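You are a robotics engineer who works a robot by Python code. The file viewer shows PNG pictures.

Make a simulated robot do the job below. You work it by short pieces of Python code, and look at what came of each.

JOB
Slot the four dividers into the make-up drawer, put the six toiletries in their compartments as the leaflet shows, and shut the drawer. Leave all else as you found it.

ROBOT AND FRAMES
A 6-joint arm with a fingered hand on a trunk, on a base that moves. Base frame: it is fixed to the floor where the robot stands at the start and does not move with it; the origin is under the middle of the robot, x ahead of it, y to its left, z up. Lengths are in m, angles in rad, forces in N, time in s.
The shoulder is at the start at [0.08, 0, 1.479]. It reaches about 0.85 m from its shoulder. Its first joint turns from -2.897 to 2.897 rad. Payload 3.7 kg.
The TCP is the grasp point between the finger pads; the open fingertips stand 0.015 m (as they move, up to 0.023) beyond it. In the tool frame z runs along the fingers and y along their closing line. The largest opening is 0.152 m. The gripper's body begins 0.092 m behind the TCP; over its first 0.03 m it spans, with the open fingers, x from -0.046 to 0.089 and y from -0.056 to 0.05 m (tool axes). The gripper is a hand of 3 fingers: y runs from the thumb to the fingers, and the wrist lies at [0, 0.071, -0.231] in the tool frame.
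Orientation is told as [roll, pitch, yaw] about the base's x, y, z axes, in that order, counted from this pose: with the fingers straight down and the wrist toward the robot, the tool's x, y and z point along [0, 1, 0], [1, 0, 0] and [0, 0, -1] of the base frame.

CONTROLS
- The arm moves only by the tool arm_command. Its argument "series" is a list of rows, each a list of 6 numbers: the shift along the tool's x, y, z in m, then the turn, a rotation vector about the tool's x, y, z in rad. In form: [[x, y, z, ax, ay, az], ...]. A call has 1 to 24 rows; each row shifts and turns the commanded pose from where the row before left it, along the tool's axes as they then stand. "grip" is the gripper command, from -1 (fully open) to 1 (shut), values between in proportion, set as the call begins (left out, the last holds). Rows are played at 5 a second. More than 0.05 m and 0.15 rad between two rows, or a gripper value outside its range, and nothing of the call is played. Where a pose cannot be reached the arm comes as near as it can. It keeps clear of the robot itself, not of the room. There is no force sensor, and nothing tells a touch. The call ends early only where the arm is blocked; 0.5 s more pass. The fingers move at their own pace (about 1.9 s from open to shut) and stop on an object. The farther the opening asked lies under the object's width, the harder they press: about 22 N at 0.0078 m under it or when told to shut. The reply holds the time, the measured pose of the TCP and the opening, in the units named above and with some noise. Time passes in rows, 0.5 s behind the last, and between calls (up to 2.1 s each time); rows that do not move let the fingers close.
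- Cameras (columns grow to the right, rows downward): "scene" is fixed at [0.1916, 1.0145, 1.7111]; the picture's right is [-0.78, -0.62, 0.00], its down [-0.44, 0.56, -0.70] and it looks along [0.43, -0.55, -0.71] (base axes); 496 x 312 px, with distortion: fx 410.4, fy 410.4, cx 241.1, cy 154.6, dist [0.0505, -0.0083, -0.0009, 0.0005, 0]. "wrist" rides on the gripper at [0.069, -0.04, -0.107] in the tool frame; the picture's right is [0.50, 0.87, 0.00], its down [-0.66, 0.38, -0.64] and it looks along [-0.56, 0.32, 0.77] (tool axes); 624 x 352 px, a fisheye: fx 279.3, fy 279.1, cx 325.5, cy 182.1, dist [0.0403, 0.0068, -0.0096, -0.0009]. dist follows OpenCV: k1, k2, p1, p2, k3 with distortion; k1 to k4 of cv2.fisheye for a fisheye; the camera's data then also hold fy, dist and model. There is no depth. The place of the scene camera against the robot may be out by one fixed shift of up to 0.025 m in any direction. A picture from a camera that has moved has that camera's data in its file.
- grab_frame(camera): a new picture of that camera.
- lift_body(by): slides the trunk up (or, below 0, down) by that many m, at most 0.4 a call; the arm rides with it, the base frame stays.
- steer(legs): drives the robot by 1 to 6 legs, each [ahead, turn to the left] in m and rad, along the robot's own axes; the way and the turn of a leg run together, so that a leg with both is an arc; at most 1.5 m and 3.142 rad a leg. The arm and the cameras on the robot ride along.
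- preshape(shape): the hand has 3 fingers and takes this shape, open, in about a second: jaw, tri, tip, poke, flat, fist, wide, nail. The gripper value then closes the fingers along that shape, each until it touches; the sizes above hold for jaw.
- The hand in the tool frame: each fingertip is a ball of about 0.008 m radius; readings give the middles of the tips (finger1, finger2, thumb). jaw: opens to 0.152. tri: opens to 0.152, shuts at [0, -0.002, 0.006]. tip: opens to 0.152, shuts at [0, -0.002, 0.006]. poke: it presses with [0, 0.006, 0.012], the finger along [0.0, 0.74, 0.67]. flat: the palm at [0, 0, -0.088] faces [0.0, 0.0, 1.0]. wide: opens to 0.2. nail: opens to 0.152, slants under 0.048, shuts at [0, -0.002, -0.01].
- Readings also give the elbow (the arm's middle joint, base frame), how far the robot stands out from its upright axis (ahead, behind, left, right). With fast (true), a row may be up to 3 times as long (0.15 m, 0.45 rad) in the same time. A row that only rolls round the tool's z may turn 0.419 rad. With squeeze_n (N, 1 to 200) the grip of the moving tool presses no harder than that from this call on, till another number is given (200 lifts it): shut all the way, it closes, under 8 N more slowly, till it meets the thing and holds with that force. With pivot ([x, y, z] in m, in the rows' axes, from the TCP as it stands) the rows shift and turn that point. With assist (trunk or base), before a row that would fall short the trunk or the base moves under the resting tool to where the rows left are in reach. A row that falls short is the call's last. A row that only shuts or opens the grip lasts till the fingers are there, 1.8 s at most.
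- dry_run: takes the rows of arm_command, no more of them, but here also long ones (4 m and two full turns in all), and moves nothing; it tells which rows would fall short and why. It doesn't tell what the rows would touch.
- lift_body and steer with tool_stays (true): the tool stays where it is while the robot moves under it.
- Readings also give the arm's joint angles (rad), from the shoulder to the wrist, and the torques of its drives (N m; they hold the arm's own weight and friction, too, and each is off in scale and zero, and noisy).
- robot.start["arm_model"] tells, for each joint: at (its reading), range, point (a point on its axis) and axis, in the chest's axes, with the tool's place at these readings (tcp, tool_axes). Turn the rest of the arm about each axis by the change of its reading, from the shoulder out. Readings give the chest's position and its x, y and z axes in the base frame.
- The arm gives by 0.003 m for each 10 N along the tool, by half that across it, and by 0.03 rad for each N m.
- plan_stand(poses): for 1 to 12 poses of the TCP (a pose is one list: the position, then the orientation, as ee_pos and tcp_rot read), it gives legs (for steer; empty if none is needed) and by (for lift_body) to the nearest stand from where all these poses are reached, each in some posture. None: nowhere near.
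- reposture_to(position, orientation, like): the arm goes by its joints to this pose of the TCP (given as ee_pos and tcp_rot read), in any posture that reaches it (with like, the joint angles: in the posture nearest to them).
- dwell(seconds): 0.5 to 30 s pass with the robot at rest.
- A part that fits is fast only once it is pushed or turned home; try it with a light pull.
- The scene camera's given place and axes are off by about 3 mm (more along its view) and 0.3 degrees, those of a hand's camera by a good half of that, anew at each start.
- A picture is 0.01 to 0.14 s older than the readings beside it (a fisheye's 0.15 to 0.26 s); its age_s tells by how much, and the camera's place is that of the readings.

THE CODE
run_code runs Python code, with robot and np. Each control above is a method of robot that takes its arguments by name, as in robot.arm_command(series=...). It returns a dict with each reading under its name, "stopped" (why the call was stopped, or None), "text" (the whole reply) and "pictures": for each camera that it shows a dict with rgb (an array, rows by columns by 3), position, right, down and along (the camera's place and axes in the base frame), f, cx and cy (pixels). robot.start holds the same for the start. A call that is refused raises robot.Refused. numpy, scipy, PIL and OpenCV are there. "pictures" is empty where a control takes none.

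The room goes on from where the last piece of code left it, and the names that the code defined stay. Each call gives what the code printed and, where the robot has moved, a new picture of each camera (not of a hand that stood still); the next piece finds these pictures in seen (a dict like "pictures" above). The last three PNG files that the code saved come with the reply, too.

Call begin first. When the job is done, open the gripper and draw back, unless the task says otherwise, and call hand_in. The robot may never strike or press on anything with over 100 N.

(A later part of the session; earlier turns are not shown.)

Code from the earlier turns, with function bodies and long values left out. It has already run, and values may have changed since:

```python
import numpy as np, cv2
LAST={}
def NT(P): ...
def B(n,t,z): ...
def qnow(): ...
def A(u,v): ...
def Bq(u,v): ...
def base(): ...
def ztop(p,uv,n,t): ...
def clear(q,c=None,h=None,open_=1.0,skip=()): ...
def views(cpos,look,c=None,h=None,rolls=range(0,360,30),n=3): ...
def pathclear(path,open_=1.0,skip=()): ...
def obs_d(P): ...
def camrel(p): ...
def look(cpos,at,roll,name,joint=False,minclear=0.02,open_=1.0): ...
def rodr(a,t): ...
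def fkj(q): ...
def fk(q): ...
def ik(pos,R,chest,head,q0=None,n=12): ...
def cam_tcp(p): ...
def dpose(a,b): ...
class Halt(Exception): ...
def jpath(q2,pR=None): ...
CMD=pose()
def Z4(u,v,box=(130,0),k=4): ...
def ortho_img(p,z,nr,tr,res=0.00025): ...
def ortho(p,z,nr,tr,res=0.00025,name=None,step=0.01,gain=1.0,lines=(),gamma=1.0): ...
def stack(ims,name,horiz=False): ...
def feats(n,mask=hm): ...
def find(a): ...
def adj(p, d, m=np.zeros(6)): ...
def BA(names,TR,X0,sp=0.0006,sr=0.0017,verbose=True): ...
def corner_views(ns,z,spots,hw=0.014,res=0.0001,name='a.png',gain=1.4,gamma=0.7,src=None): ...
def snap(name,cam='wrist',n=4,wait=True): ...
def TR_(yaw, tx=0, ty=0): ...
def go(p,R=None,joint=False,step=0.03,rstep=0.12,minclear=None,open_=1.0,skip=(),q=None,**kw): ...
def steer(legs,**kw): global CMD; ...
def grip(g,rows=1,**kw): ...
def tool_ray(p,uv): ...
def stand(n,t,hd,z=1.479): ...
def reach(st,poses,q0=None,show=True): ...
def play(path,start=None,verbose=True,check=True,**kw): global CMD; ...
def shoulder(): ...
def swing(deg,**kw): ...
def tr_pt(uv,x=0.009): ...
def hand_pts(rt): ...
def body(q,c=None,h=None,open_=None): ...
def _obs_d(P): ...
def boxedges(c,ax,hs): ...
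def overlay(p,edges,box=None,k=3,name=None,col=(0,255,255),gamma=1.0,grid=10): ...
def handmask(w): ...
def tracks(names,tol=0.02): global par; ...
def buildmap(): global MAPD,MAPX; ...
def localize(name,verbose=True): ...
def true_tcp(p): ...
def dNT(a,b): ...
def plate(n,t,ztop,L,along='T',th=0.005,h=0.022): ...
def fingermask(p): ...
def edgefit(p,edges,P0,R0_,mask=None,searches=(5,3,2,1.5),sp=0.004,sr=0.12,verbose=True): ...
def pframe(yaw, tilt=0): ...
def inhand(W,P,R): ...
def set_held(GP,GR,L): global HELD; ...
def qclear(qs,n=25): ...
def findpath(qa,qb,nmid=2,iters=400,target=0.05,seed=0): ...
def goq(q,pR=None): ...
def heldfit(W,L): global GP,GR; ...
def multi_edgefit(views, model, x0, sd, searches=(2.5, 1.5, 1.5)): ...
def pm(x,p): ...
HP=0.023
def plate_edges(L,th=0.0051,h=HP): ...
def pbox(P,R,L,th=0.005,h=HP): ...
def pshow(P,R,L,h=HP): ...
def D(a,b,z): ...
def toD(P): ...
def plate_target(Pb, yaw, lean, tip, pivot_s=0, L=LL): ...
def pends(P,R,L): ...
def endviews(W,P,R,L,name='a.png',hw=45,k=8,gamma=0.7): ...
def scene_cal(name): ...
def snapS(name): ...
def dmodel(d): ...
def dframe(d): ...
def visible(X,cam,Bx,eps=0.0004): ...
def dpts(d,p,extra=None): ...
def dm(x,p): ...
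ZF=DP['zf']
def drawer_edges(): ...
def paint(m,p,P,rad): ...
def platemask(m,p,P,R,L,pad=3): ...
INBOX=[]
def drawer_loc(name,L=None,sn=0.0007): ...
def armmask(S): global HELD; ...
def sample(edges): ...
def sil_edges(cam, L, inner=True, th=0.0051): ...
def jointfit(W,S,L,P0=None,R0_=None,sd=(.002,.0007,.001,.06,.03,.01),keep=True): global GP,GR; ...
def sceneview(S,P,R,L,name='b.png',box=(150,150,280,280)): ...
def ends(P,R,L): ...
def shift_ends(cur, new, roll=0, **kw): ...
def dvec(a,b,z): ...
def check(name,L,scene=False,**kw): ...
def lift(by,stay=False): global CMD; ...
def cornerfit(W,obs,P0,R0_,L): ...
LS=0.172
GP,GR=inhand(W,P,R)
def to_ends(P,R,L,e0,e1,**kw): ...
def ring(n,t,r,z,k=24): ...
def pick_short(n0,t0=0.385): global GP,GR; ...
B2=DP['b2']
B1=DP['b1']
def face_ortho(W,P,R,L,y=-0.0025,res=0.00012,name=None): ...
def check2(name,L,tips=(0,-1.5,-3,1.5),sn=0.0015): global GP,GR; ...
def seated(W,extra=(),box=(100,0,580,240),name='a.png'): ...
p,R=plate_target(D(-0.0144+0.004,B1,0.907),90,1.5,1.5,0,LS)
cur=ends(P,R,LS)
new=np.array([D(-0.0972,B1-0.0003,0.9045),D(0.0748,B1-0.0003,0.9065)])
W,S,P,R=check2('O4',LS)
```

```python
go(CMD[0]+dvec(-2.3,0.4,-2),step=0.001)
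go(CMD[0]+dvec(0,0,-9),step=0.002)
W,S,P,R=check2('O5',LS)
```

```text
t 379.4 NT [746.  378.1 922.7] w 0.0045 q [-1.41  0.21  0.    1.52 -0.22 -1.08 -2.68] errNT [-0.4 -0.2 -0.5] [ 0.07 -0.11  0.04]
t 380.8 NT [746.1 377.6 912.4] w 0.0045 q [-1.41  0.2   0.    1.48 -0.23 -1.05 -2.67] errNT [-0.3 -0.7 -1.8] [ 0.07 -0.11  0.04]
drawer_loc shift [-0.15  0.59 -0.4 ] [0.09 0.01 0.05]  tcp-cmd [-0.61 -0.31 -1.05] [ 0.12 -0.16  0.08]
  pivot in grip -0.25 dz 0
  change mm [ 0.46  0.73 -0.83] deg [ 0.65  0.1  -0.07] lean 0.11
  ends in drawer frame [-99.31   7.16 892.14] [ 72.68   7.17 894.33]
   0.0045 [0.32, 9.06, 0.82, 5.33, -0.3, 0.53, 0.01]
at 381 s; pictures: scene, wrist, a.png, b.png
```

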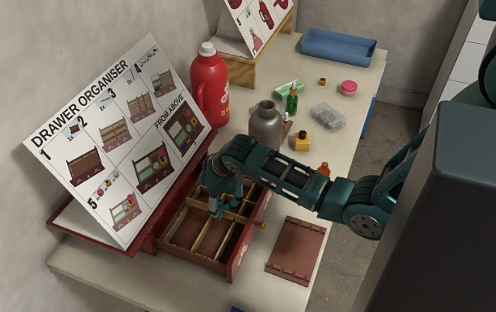

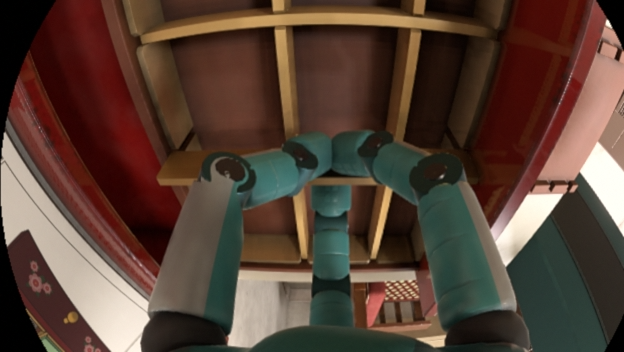

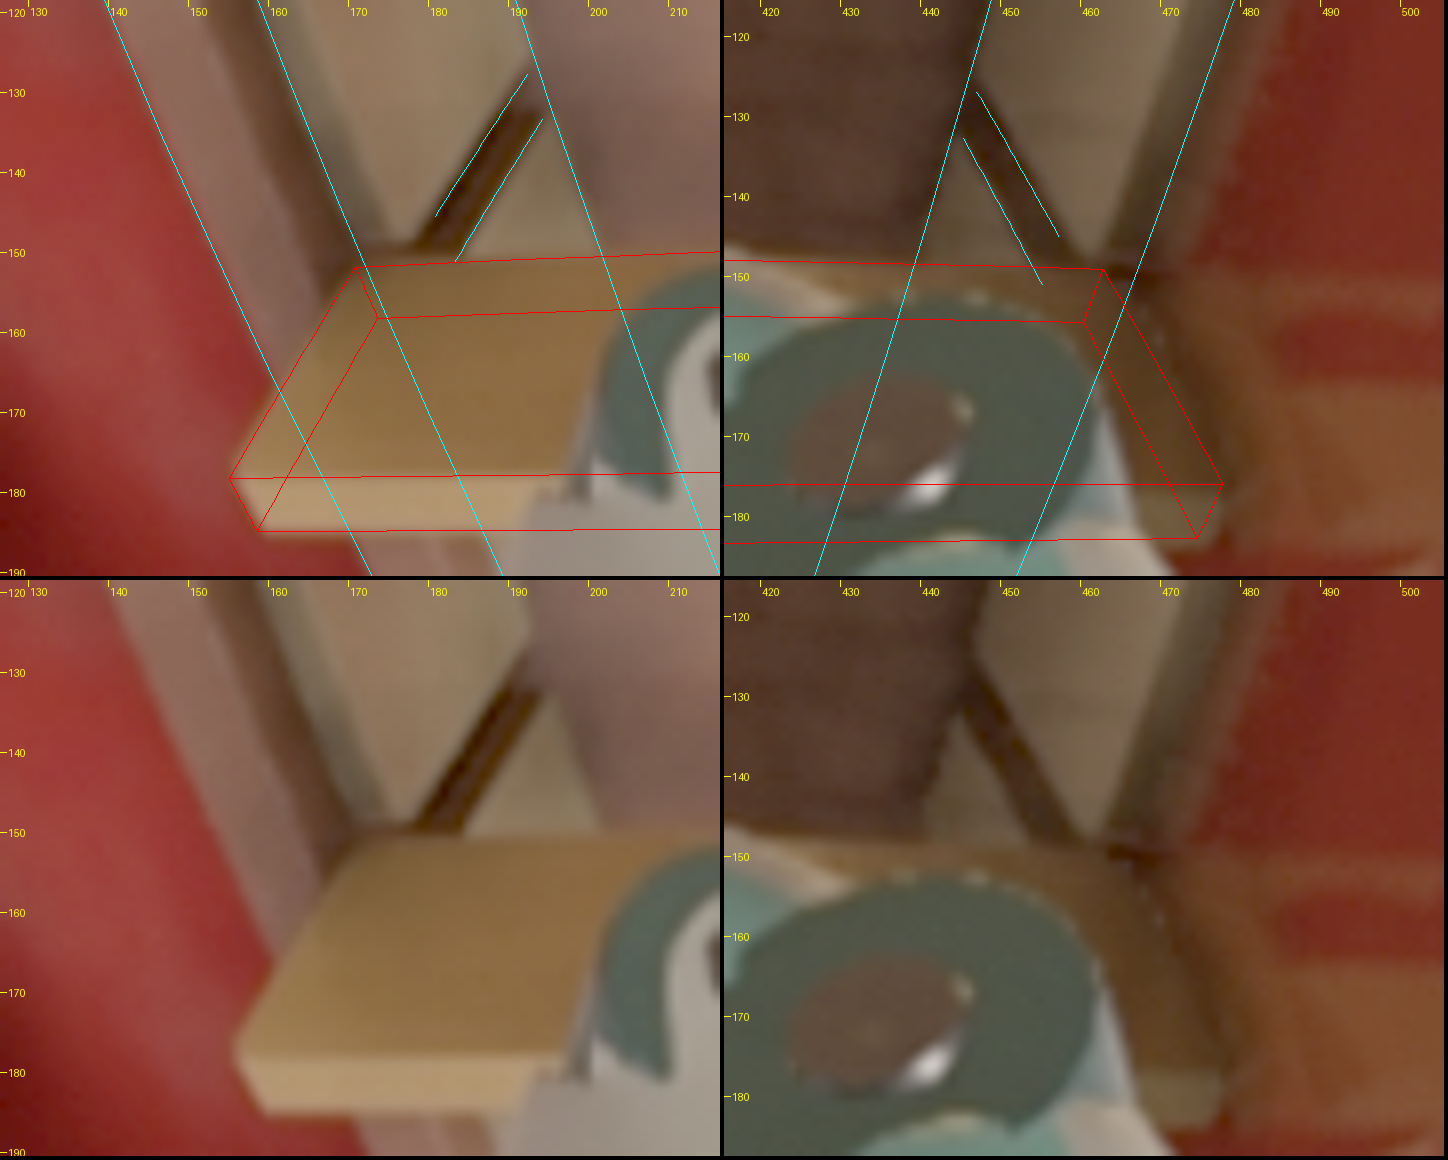

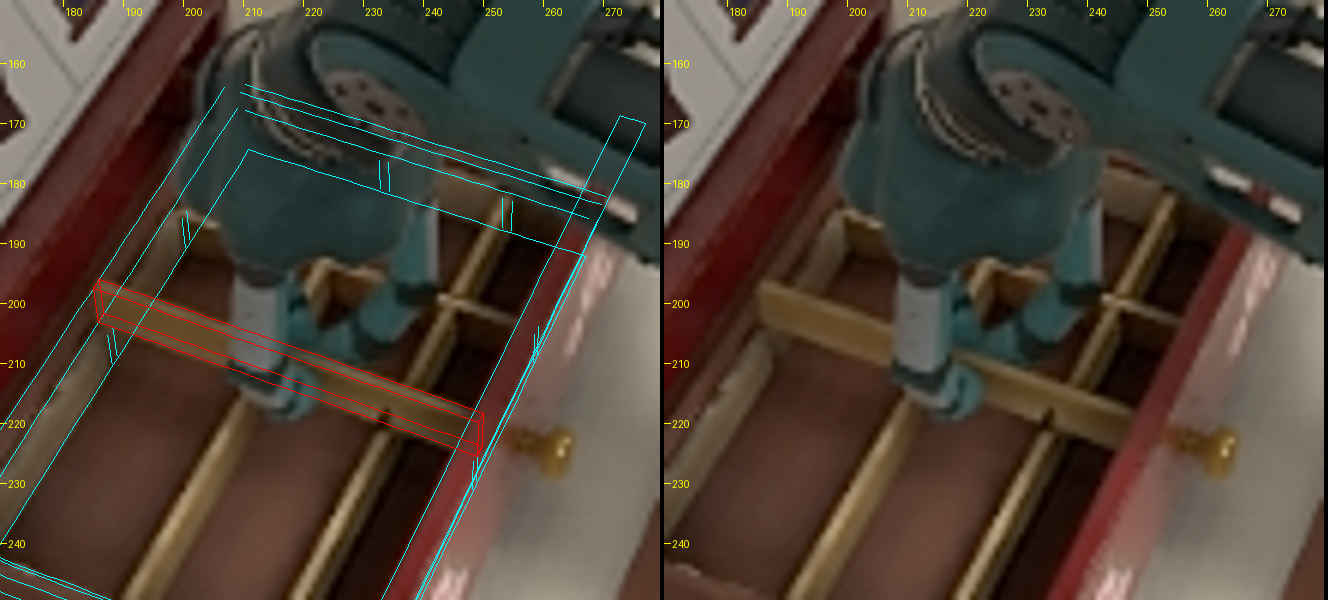

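```python
go(CMD[0]+dvec(-0.3,0,-5),step=0.0012)
W,S,P,R=check2('O6',LS)
```

```text
t 382.6 NT [745.9 378.8 907.8] w 0.0045 q [-1.41  0.2   0.    1.46 -0.23 -1.03 -2.67] errNT [-0.2  0.5 -1.4] [ 0.07 -0.11  0.04]
drawer_loc shift [-0.68 -0.48 -0.25] [ 0.01 -0.    0.09]  tcp-cmd [-0.14 -0.14 -0.46] [ 0.08 -0.2  -0.02]
  pivot in grip -1.0 dz 0
  change mm [ 0.23  0.06 -0.24] deg [ 1.06 -0.3   0.11] lean -0.9
  ends in drawer frame [-98.47   7.67 885.69] [ 73.42   7.69 891.89]
   0.0045 [0.01, 9.47, 0.74, 5.62, -0.25, 0.63, 0.05]
at 383 s; pictures: scene, wrist, a.png, b.png
```

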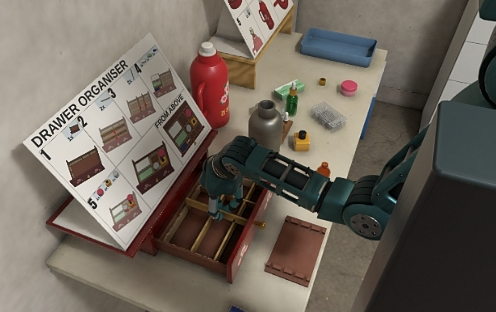

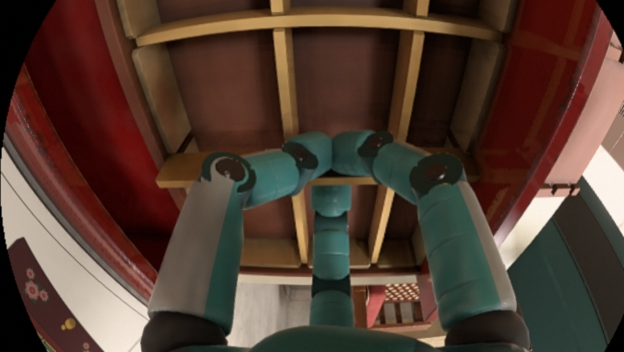

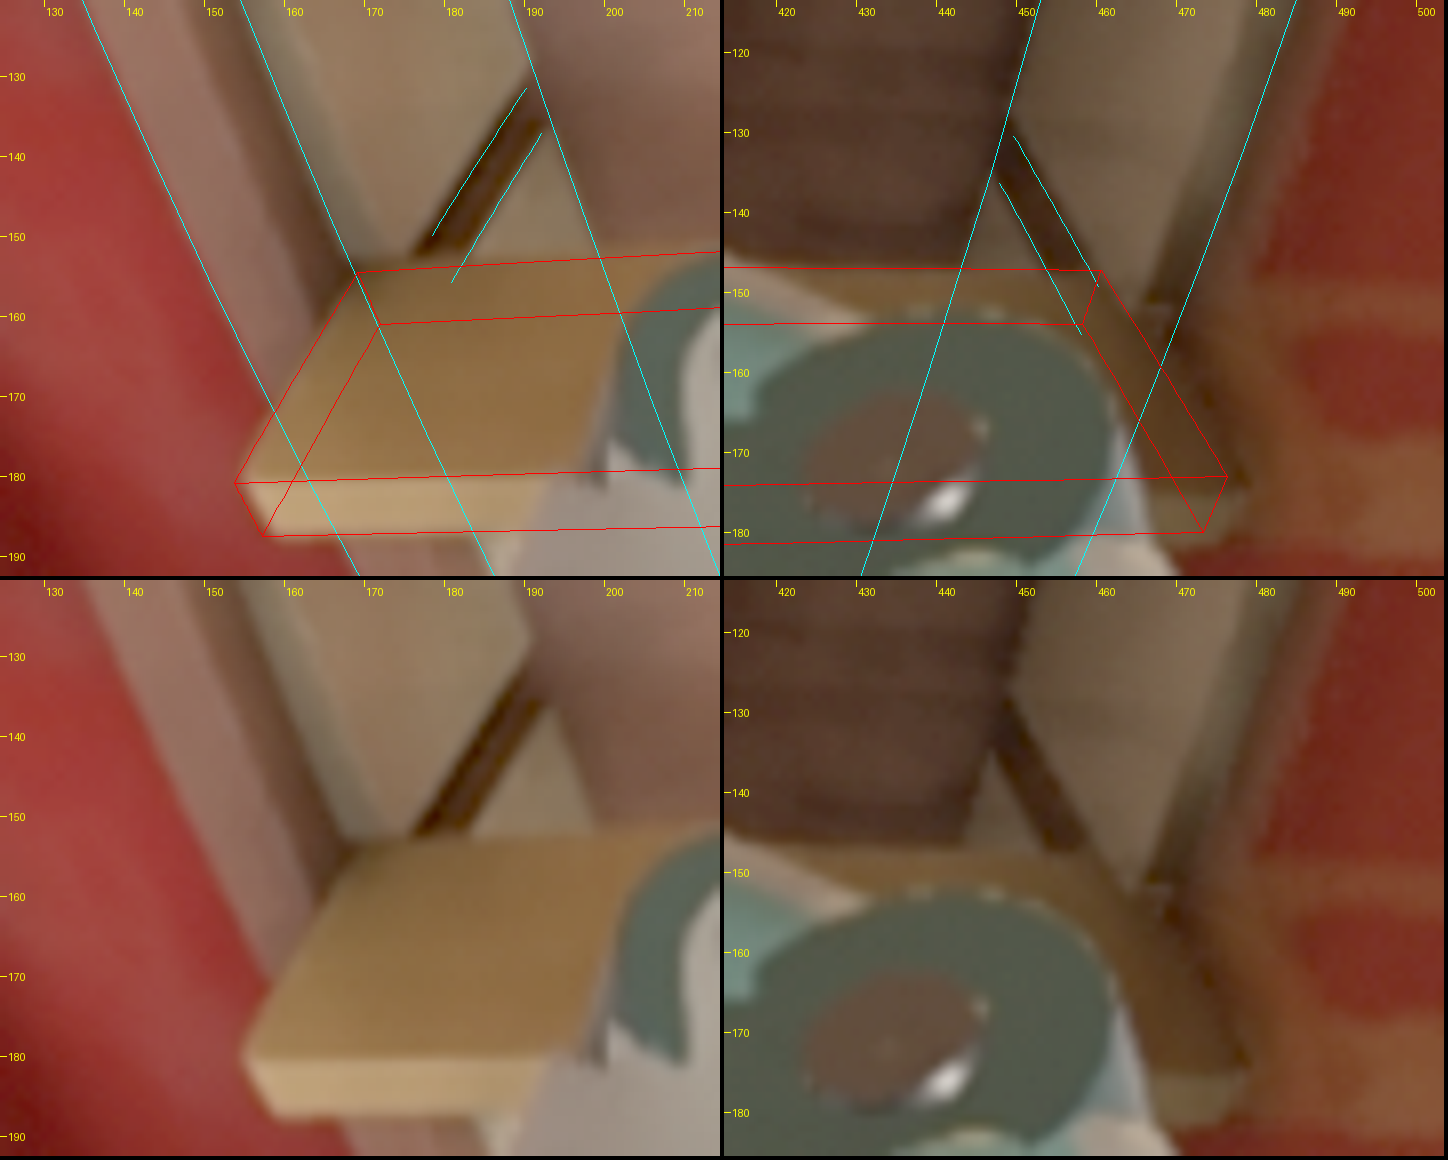

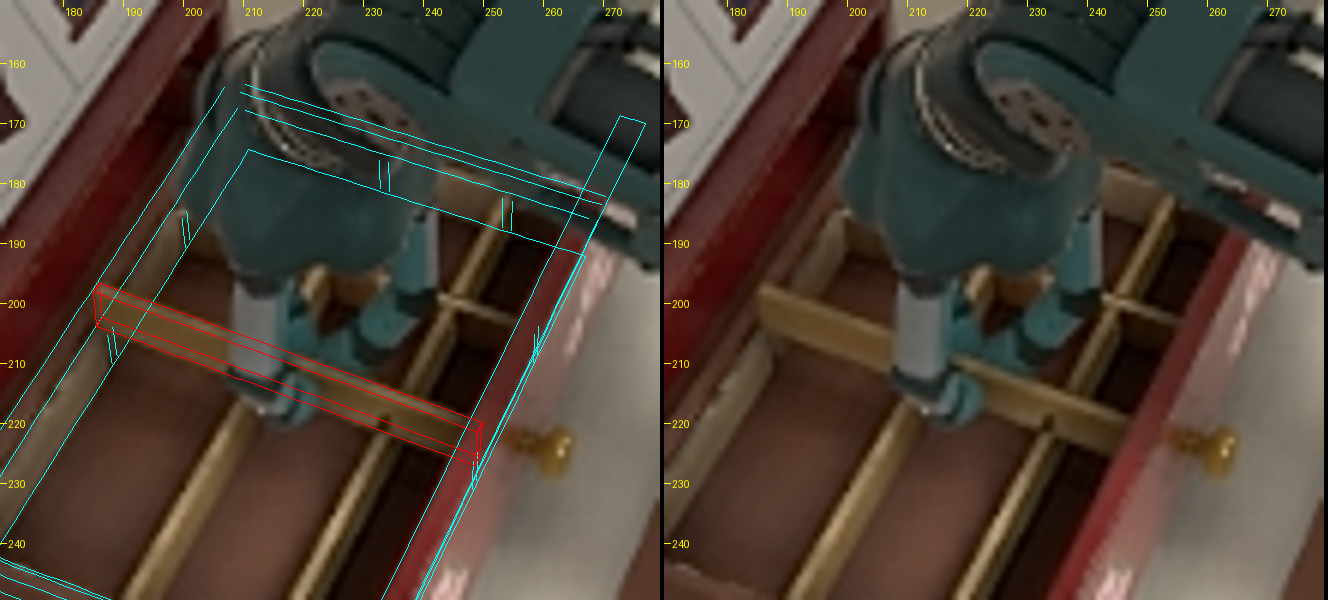

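```python
cur=ends(P,R,LS)
shift_ends(cur,cur+np.array([dvec(-0.3,0.3,2.5),dvec(-0.3,0.9,0.8)]),step=0.001)
go(CMD[0]+dvec(0,0,-5),step=0.0012)
W,S,P,R=check2('O7',LS)
```

```text
t 383.6 NT [745.5 378.7 909.9] w 0.0045 q [-1.42  0.21  0.    1.46 -0.24 -1.04 -2.67] errNT [-0.6 -0.2 -1. ] [-0.2  -0.24 -0.26]
t 385.1 NT [744.3 377.9 904.7] w 0.0045 q [-1.41  0.21  0.    1.44 -0.24 -1.02 -2.66] errNT [-1.8 -1.1 -1.2] [-0.2  -0.24 -0.26]
drawer_loc shift [-0.35  0.44  0.5 ] [0.1  0.03 0.07]  tcp-cmd [-0.9  -1.29 -0.77] [-0.11 -0.28 -0.02]
  pivot in grip 1.75 dz 0.001
  change mm [ 0.2   0.4  -1.42] deg [-0.72 -0.49  0.01] lean 0.02
  ends in drawer frame [-99.71   6.91 884.04] [ 72.29   7.65 884.99]
   0.0045 [0.37, 9.36, 0.7, 5.31, -0.26, 0.51, 0.02]
at 386 s; pictures: scene, wrist, a.png, b.png
```

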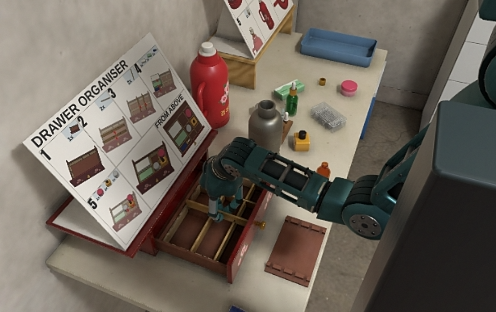

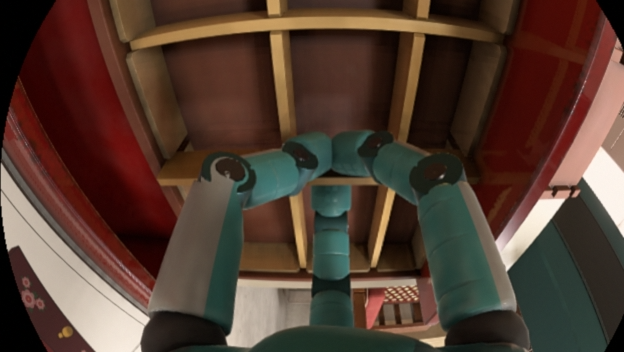

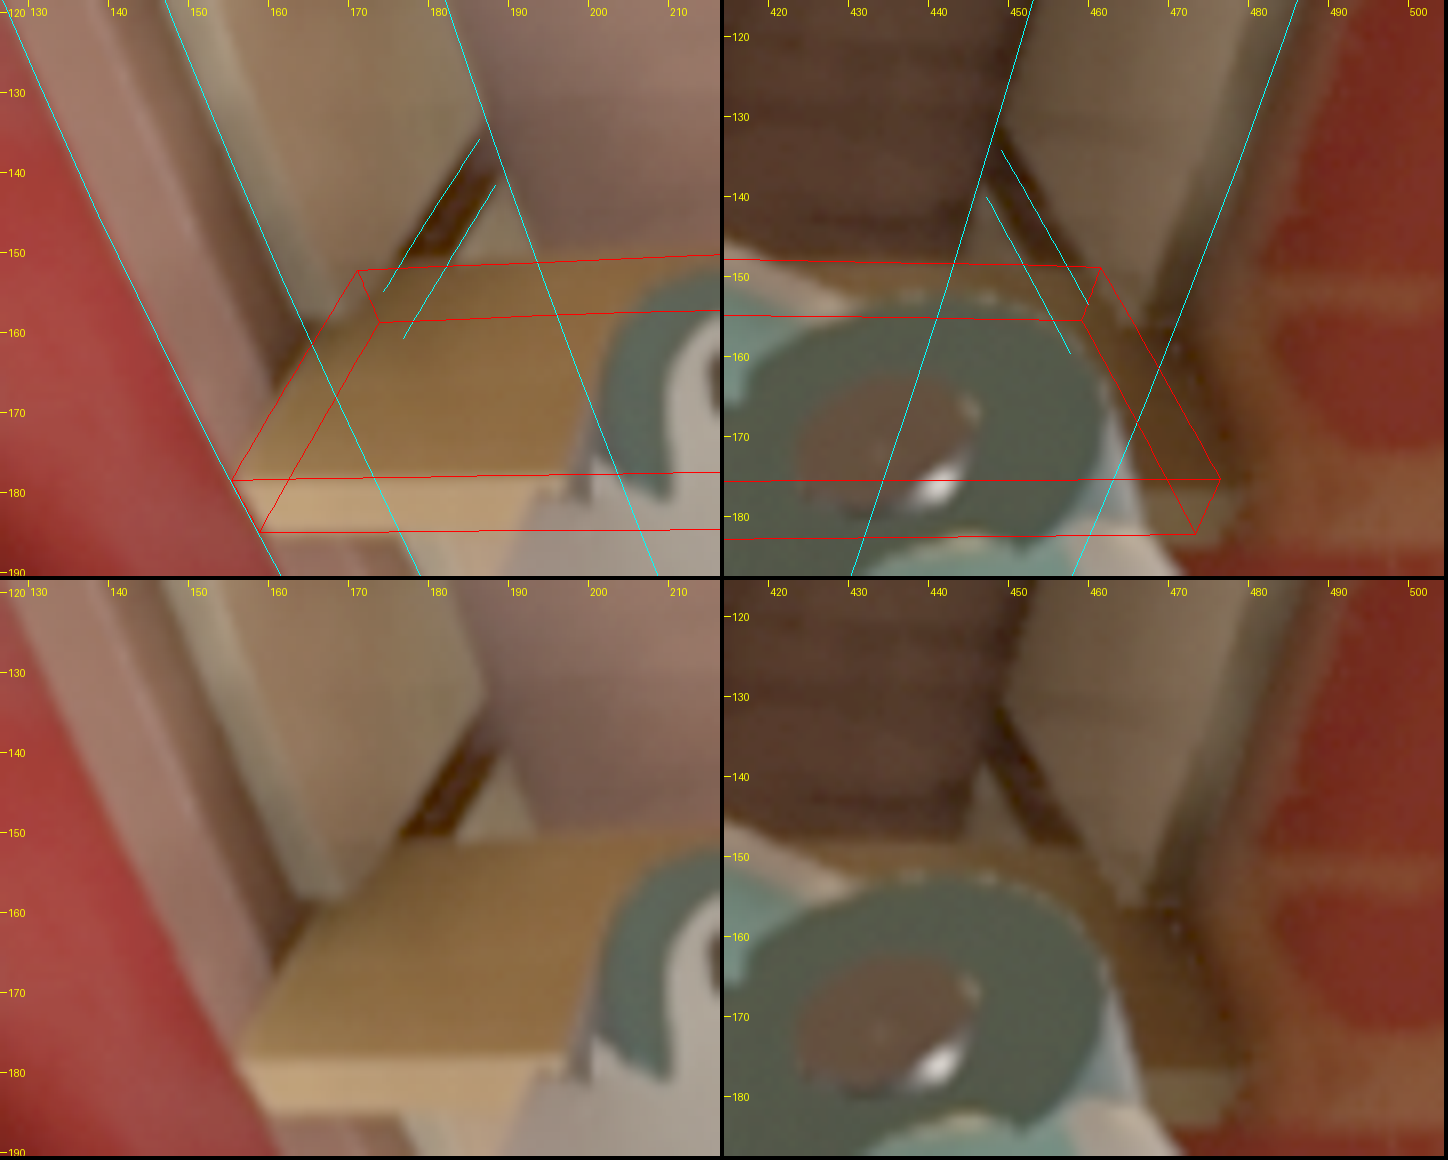

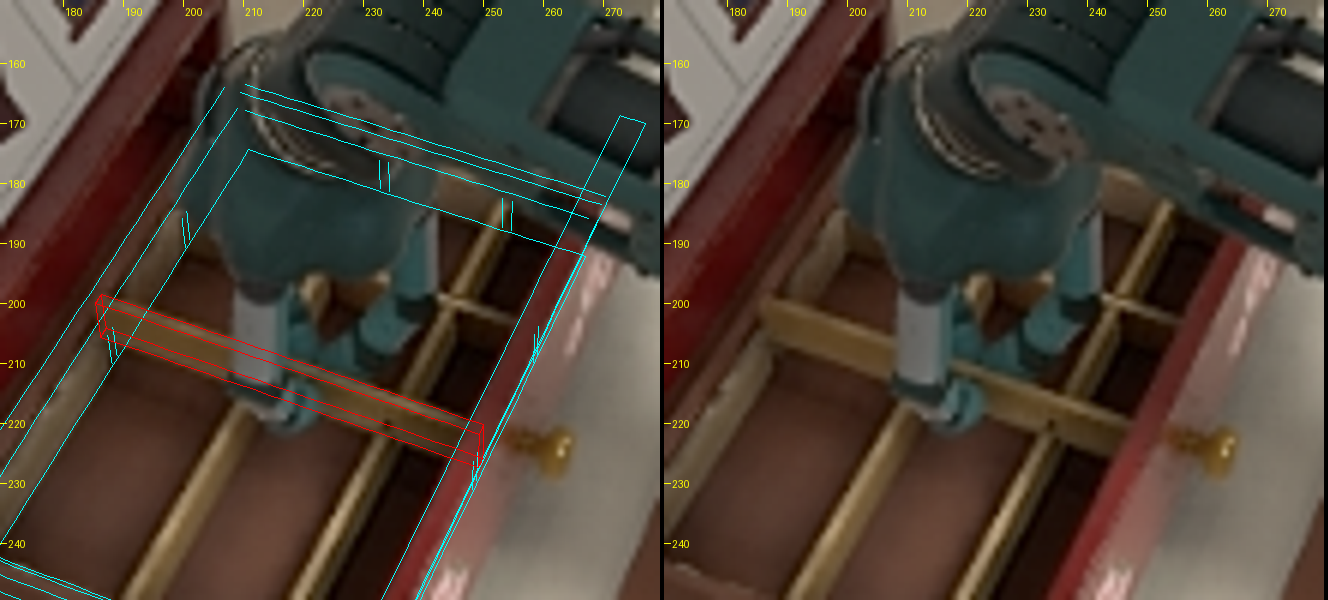

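```python
go(CMD[0]+dvec(0,0.2,-8),step=0.0015)
W,S,P,R=check2('O8',LS)
```

```text
t 387.2 NT [744.6 379.  898.1] w 0.0045 q [-1.42  0.21  0.    1.41 -0.24 -1.   -2.65] errNT [-1.4 -0.1  0.2] [-0.13 -0.36 -0.04]
drawer_loc shift [-0.46 -0.42 -0.94] [-0.04 -0.04  0.14]  tcp-cmd [-0.77 -1.05 -0.17] [-0.14 -0.32 -0.15]
  pivot in grip -0.5 dz -0.001
  change mm [-0.26  0.26  0.71] deg [-0.75  0.47 -0.11] lean 0.8
  ends in drawer frame [-99.81   7.72 876.23] [ 72.19   7.73 877.43]
   0.0045 [0.03, 8.88, 0.86, 5.24, -0.14, 0.5, 0.06]
at 388 s; pictures: scene, wrist, a.png, b.png
```

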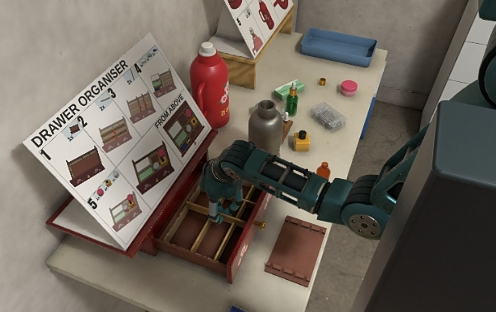

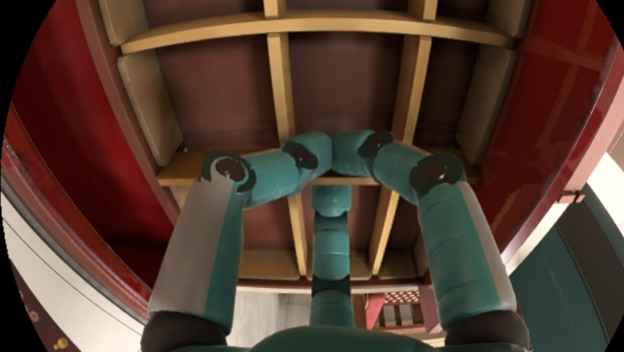

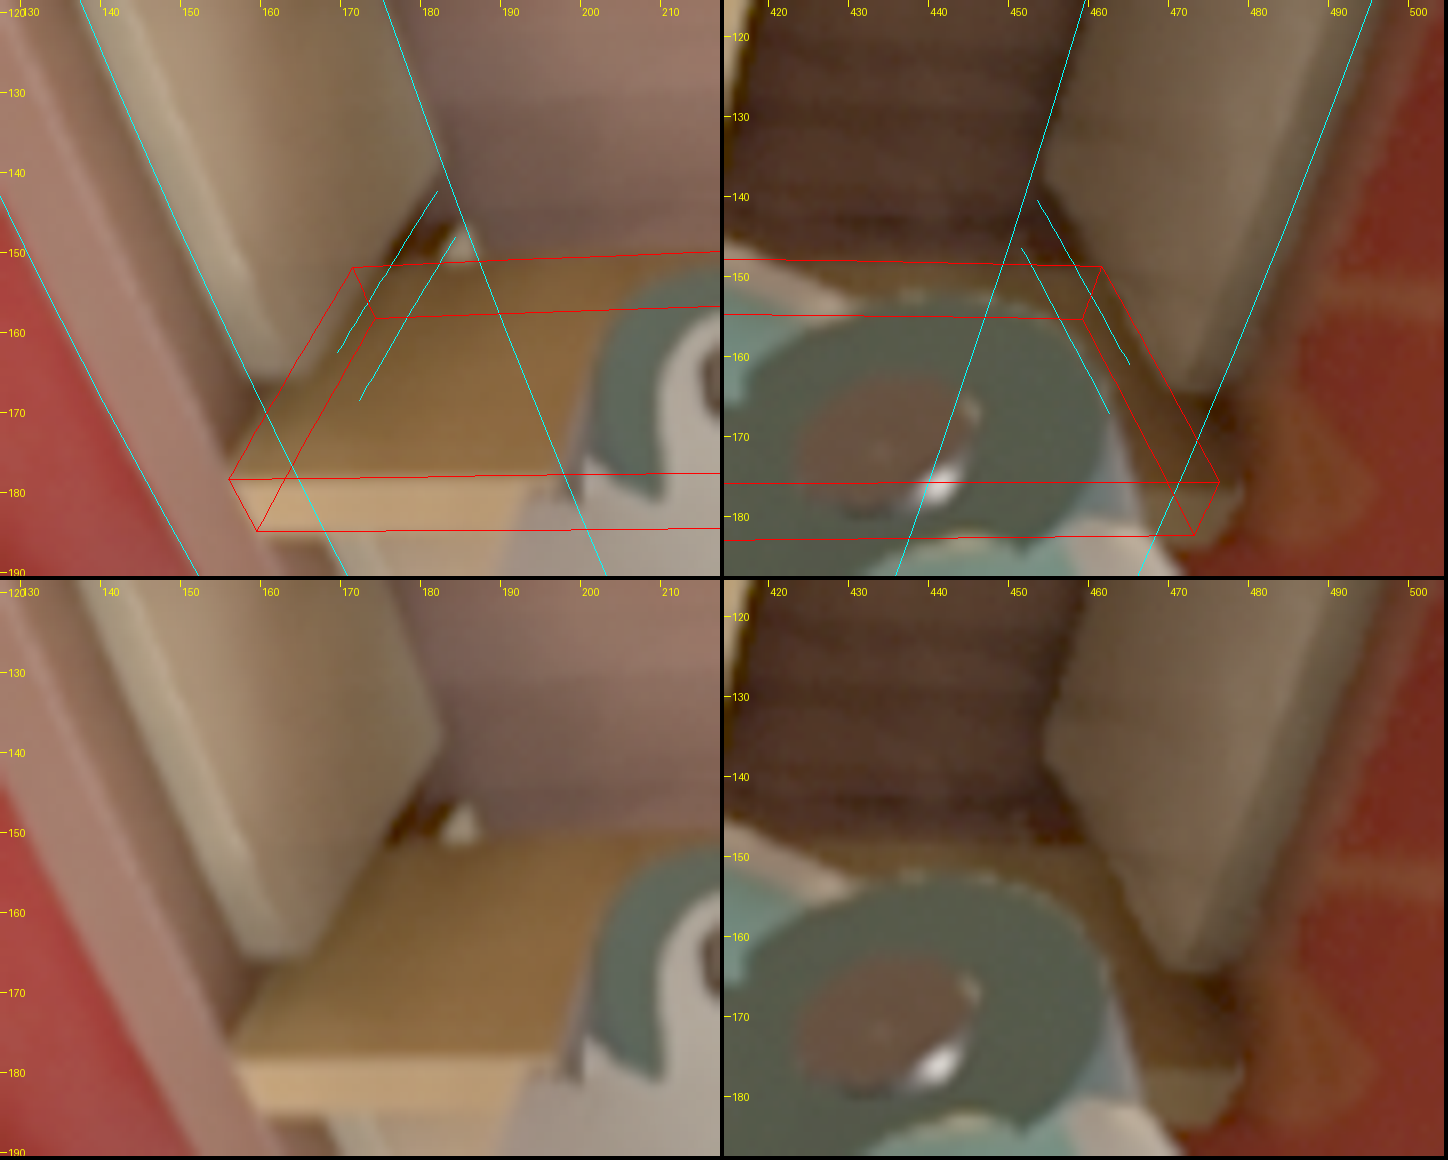

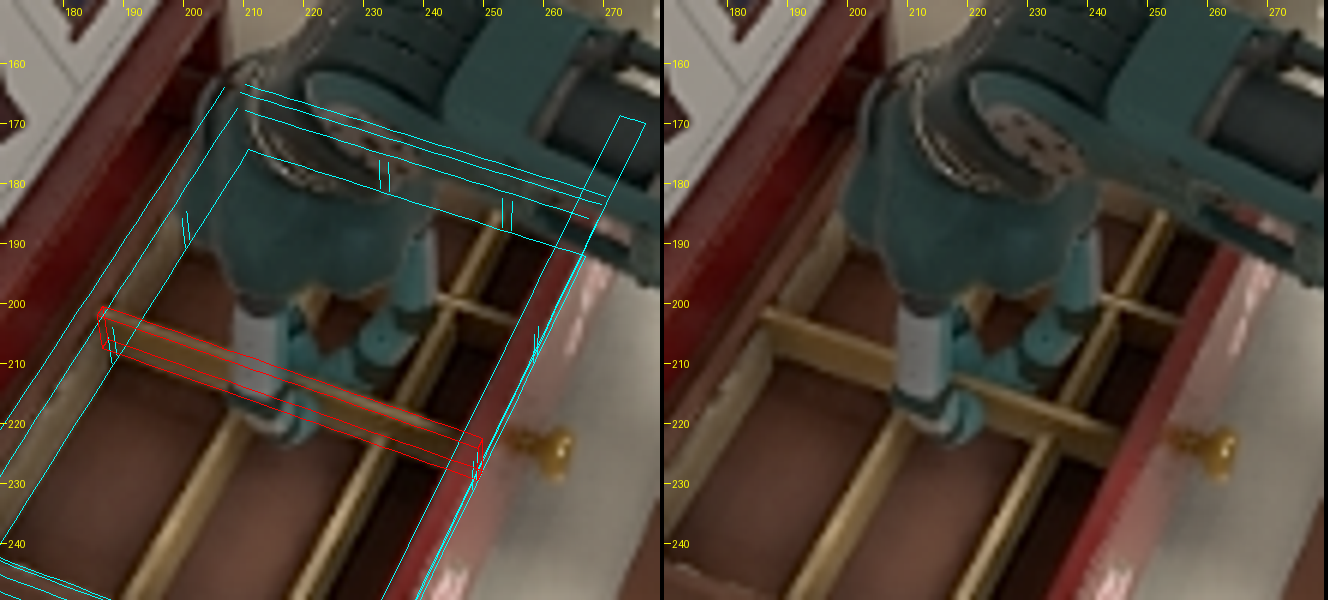

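```python
grip(0.87,rows=3); HELD=None
go(CMD[0]+dvec(-5,0,2),step=0.002)
grip(0.78,rows=3)
go(CMD[0]+dvec(0,0,30),step=0.005)
W=snap('O9'); W=drawer_loc('O9'); seated(W,[B1,B2],box=(100,0,560,220))
```

```text
grip 0.87 w 0.0111 [[0.0096, 0.0049, 0.004], [-0.014, 0.0081, 0.0059], [0.0, -0.0102, 0.0052]] None
t 389.9 NT [740.5 379.5 899.4] w 0.0104 q [-1.41  0.2   0.    1.44 -0.23 -1.01 -2.67] errNT [-0.5  0.4 -0.5] [ 0.01  0.09 -0.03]
grip 0.78 w 0.0179 [[0.0136, 0.0082, 0.0063], [-0.0152, 0.0091, 0.0056], [0.0001, -0.0171, 0.0054]] None
t 392.5 NT [741.  379.7 929.1] w 0.0178 q [-1.41  0.2   0.    1.55 -0.22 -1.12 -2.7 ] errNT [-0.1  0.5 -0.8] [ 0.01  0.09 -0.03]
drawer_loc shift [-0.12  1.17 -1.76] [-0.16 -0.02  0.05]  tcp-cmd [-0.61  1.15 -1.35] [-0.05  0.03  0.13]
at 393 s; pictures: scene, wrist, a.png
```

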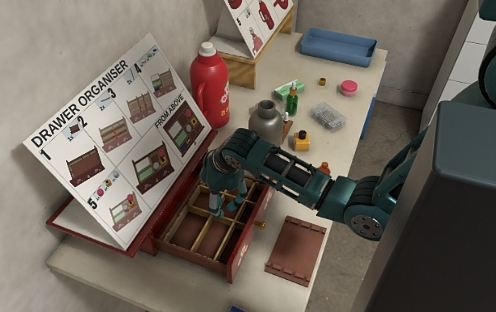

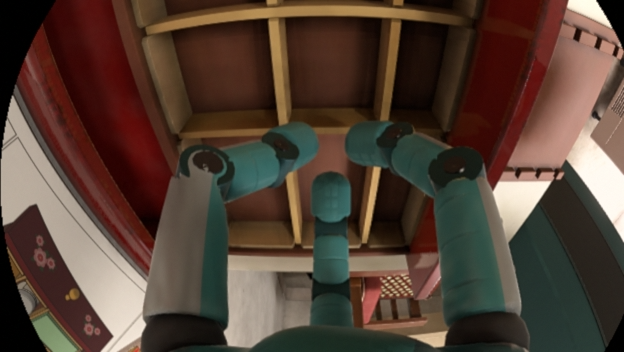

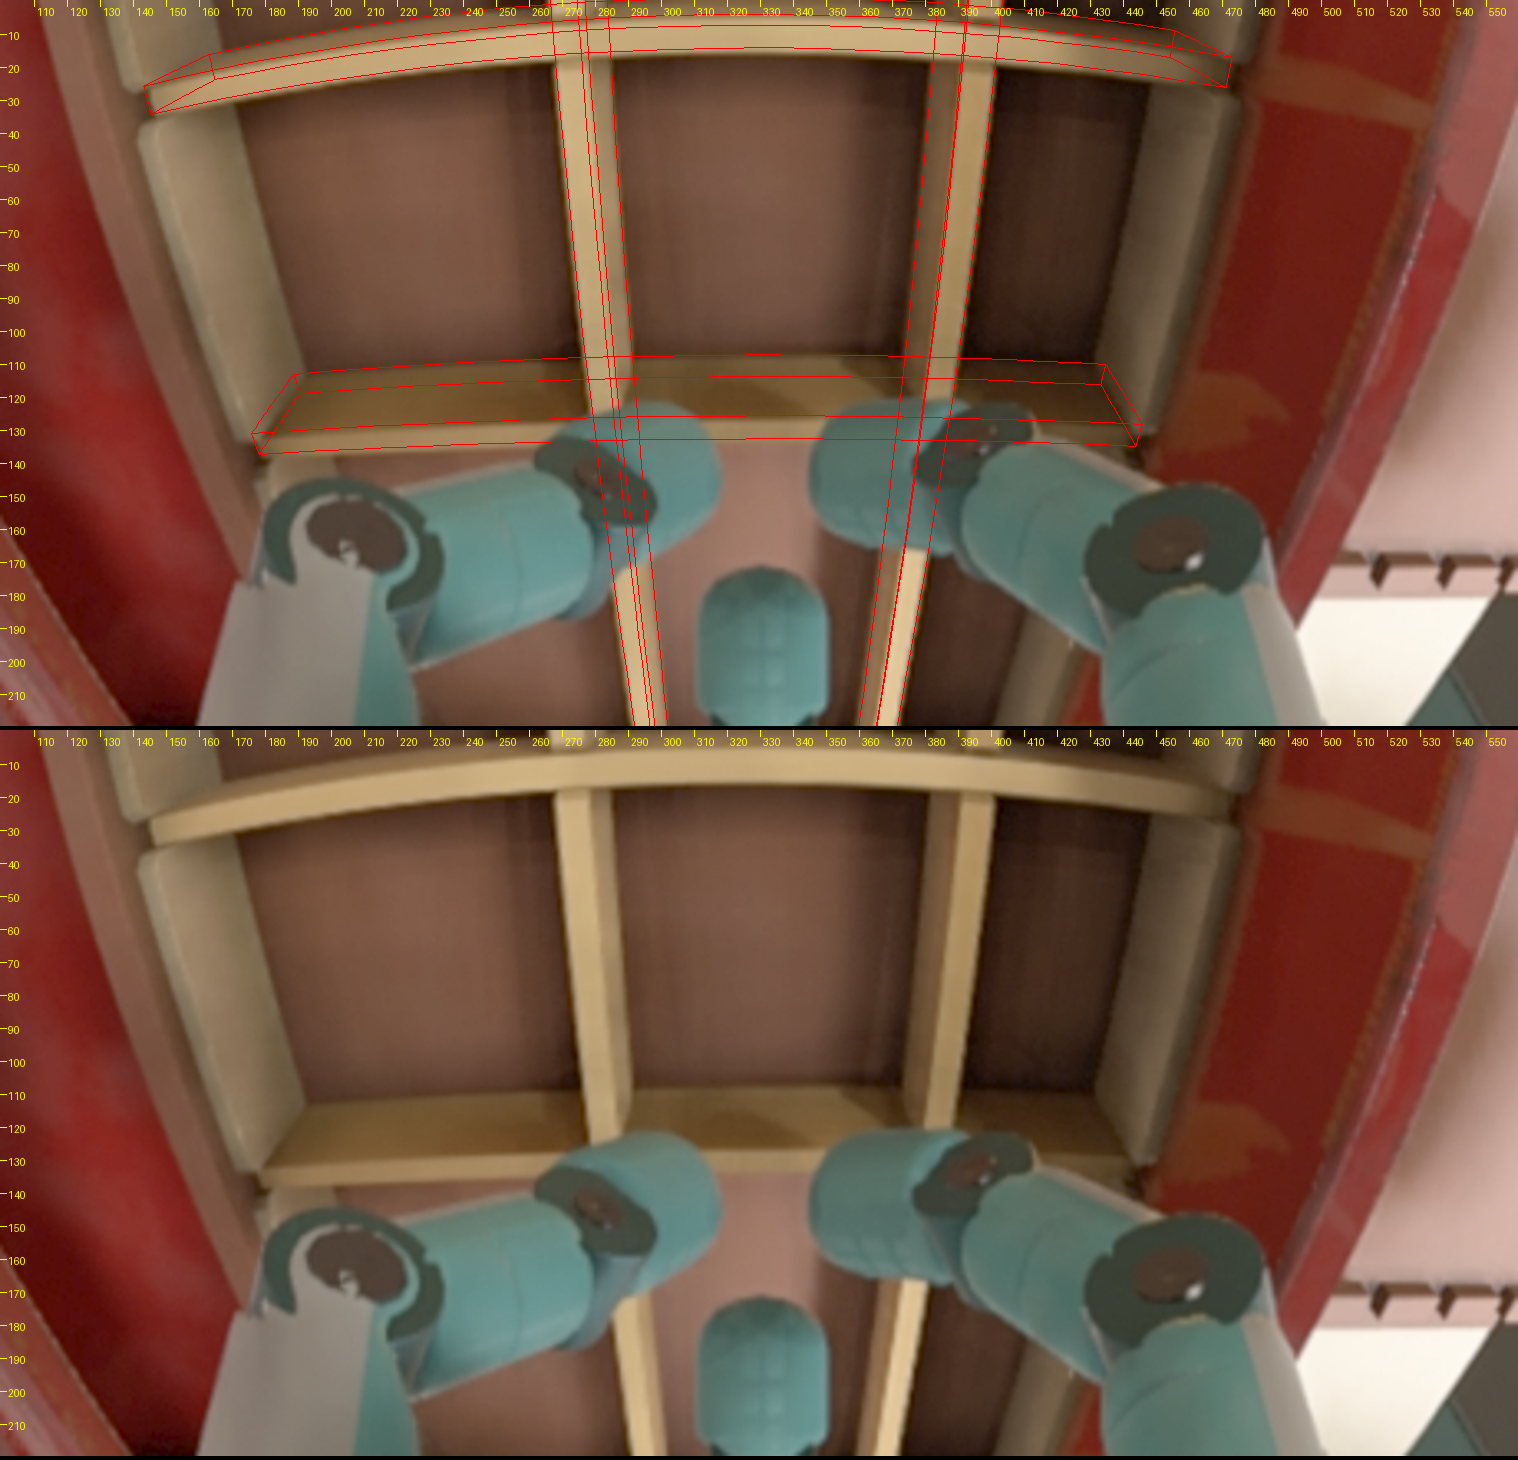

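```python
grip(1.0,squeeze_n=16)
go(D(-0.018,B1+0.004,0.915),TR_(150),step=0.01)
for z in (0.908,0.905,0.9025):
    go(D(-0.018,B1+0.004,z),step=0.0015); print(z,LAST['joint torques'])
W=snap('O10'); W=drawer_loc('O10'); print(toD(true_tcp(W)[0]))
go(D(-0.018,B1+0.004,0.93),step=0.01)
go(D(-0.02,B1+0.02,0.98),step=0.03)
INBOX.append((-0.101,0.072,B1-0.0025,B1+0.0025,ZF,ZF+HP))
grip(0.0)
W=snap('O11'); W=drawer_loc('O11'); seated(W,[B1,B2],box=(120,0,520,240))
```

```text
grip 1.0 w 0.0 [[0.006, 0.005, 0.0066], [-0.006, 0.0044, 0.006], [0.001, -0.0062, 0.0067]] None
t 395.3 NT [749.  387.1 914.9] w 0.0 q [-1.48  0.21  0.    1.47 -0.33 -1.06 -2.62] errNT [-0.8 -0.7 -0.1] [-0.11 -0.41  0.25]
t 396.6 NT [749.  387.9 907.8] w 0.0 q [-1.48  0.21  0.    1.45 -0.34 -1.03 -2.61] errNT [-0.8  0.  -0.2] [-0.05 -0.31  0.13]
0.908 [0.36, 9.43, 0.83, 5.13, -0.42, 0.61, 0.04]
t 397.3 NT [748.3 387.1 907.3] w 0.0 q [-1.48  0.21  0.    1.44 -0.34 -1.02 -2.6 ] errNT [-1.6 -0.7  2.3] [-0.11 -0.41  0.13]
0.905 [0.78, 7.56, 0.86, 4.7, -0.29, 0.37, -0.09]
t 397.8 NT [748.4 387.1 907.1] w 0.0 q [-1.48  0.21  0.    1.44 -0.34 -1.02 -2.6 ] errNT [-1.5 -0.7  4.6] [-0.11 -0.41  0.13]
0.9025 [0.02, 6.79, 0.6, 2.98, -0.31, 0.25, 0.05]
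drawer_loc shift [-0.36 -0.46  0.36] [-0.03 -0.04  0.05]  tcp-cmd [-0.16  0.66  2.81] [-0.08 -0.38  0.18]
[-0.0182  0.0122  0.9053]
t 399.4 NT [747.2 386.4 930. ] w 0.0 q [-1.48  0.21  0.    1.53 -0.32 -1.11 -2.64] errNT [-2.7 -1.4  0. ] [-0.01 -0.13  0.13]
t 400.3 NT [744.6 404.1 979.3] w 0.0 q [-1.52  0.22  0.    1.71 -0.32 -1.3  -2.66] errNT [-3.4  0.2 -0.7] [-0.07 -0.23  0.13]
grip 0.0 w 0.0755 [[0.0396, 0.0231, 0.0051], [-0.0402, 0.0225, 0.0065], [0.0, -0.0463, 0.0064]] None
drawer_loc shift [0.16 1.14 0.13] [-0.09 -0.07  0.07]  tcp-cmd [-1.57  1.32 -1.16] [-0.09 -0.15  0.22]
at 402 s; pictures: scene, wrist, a.png
```

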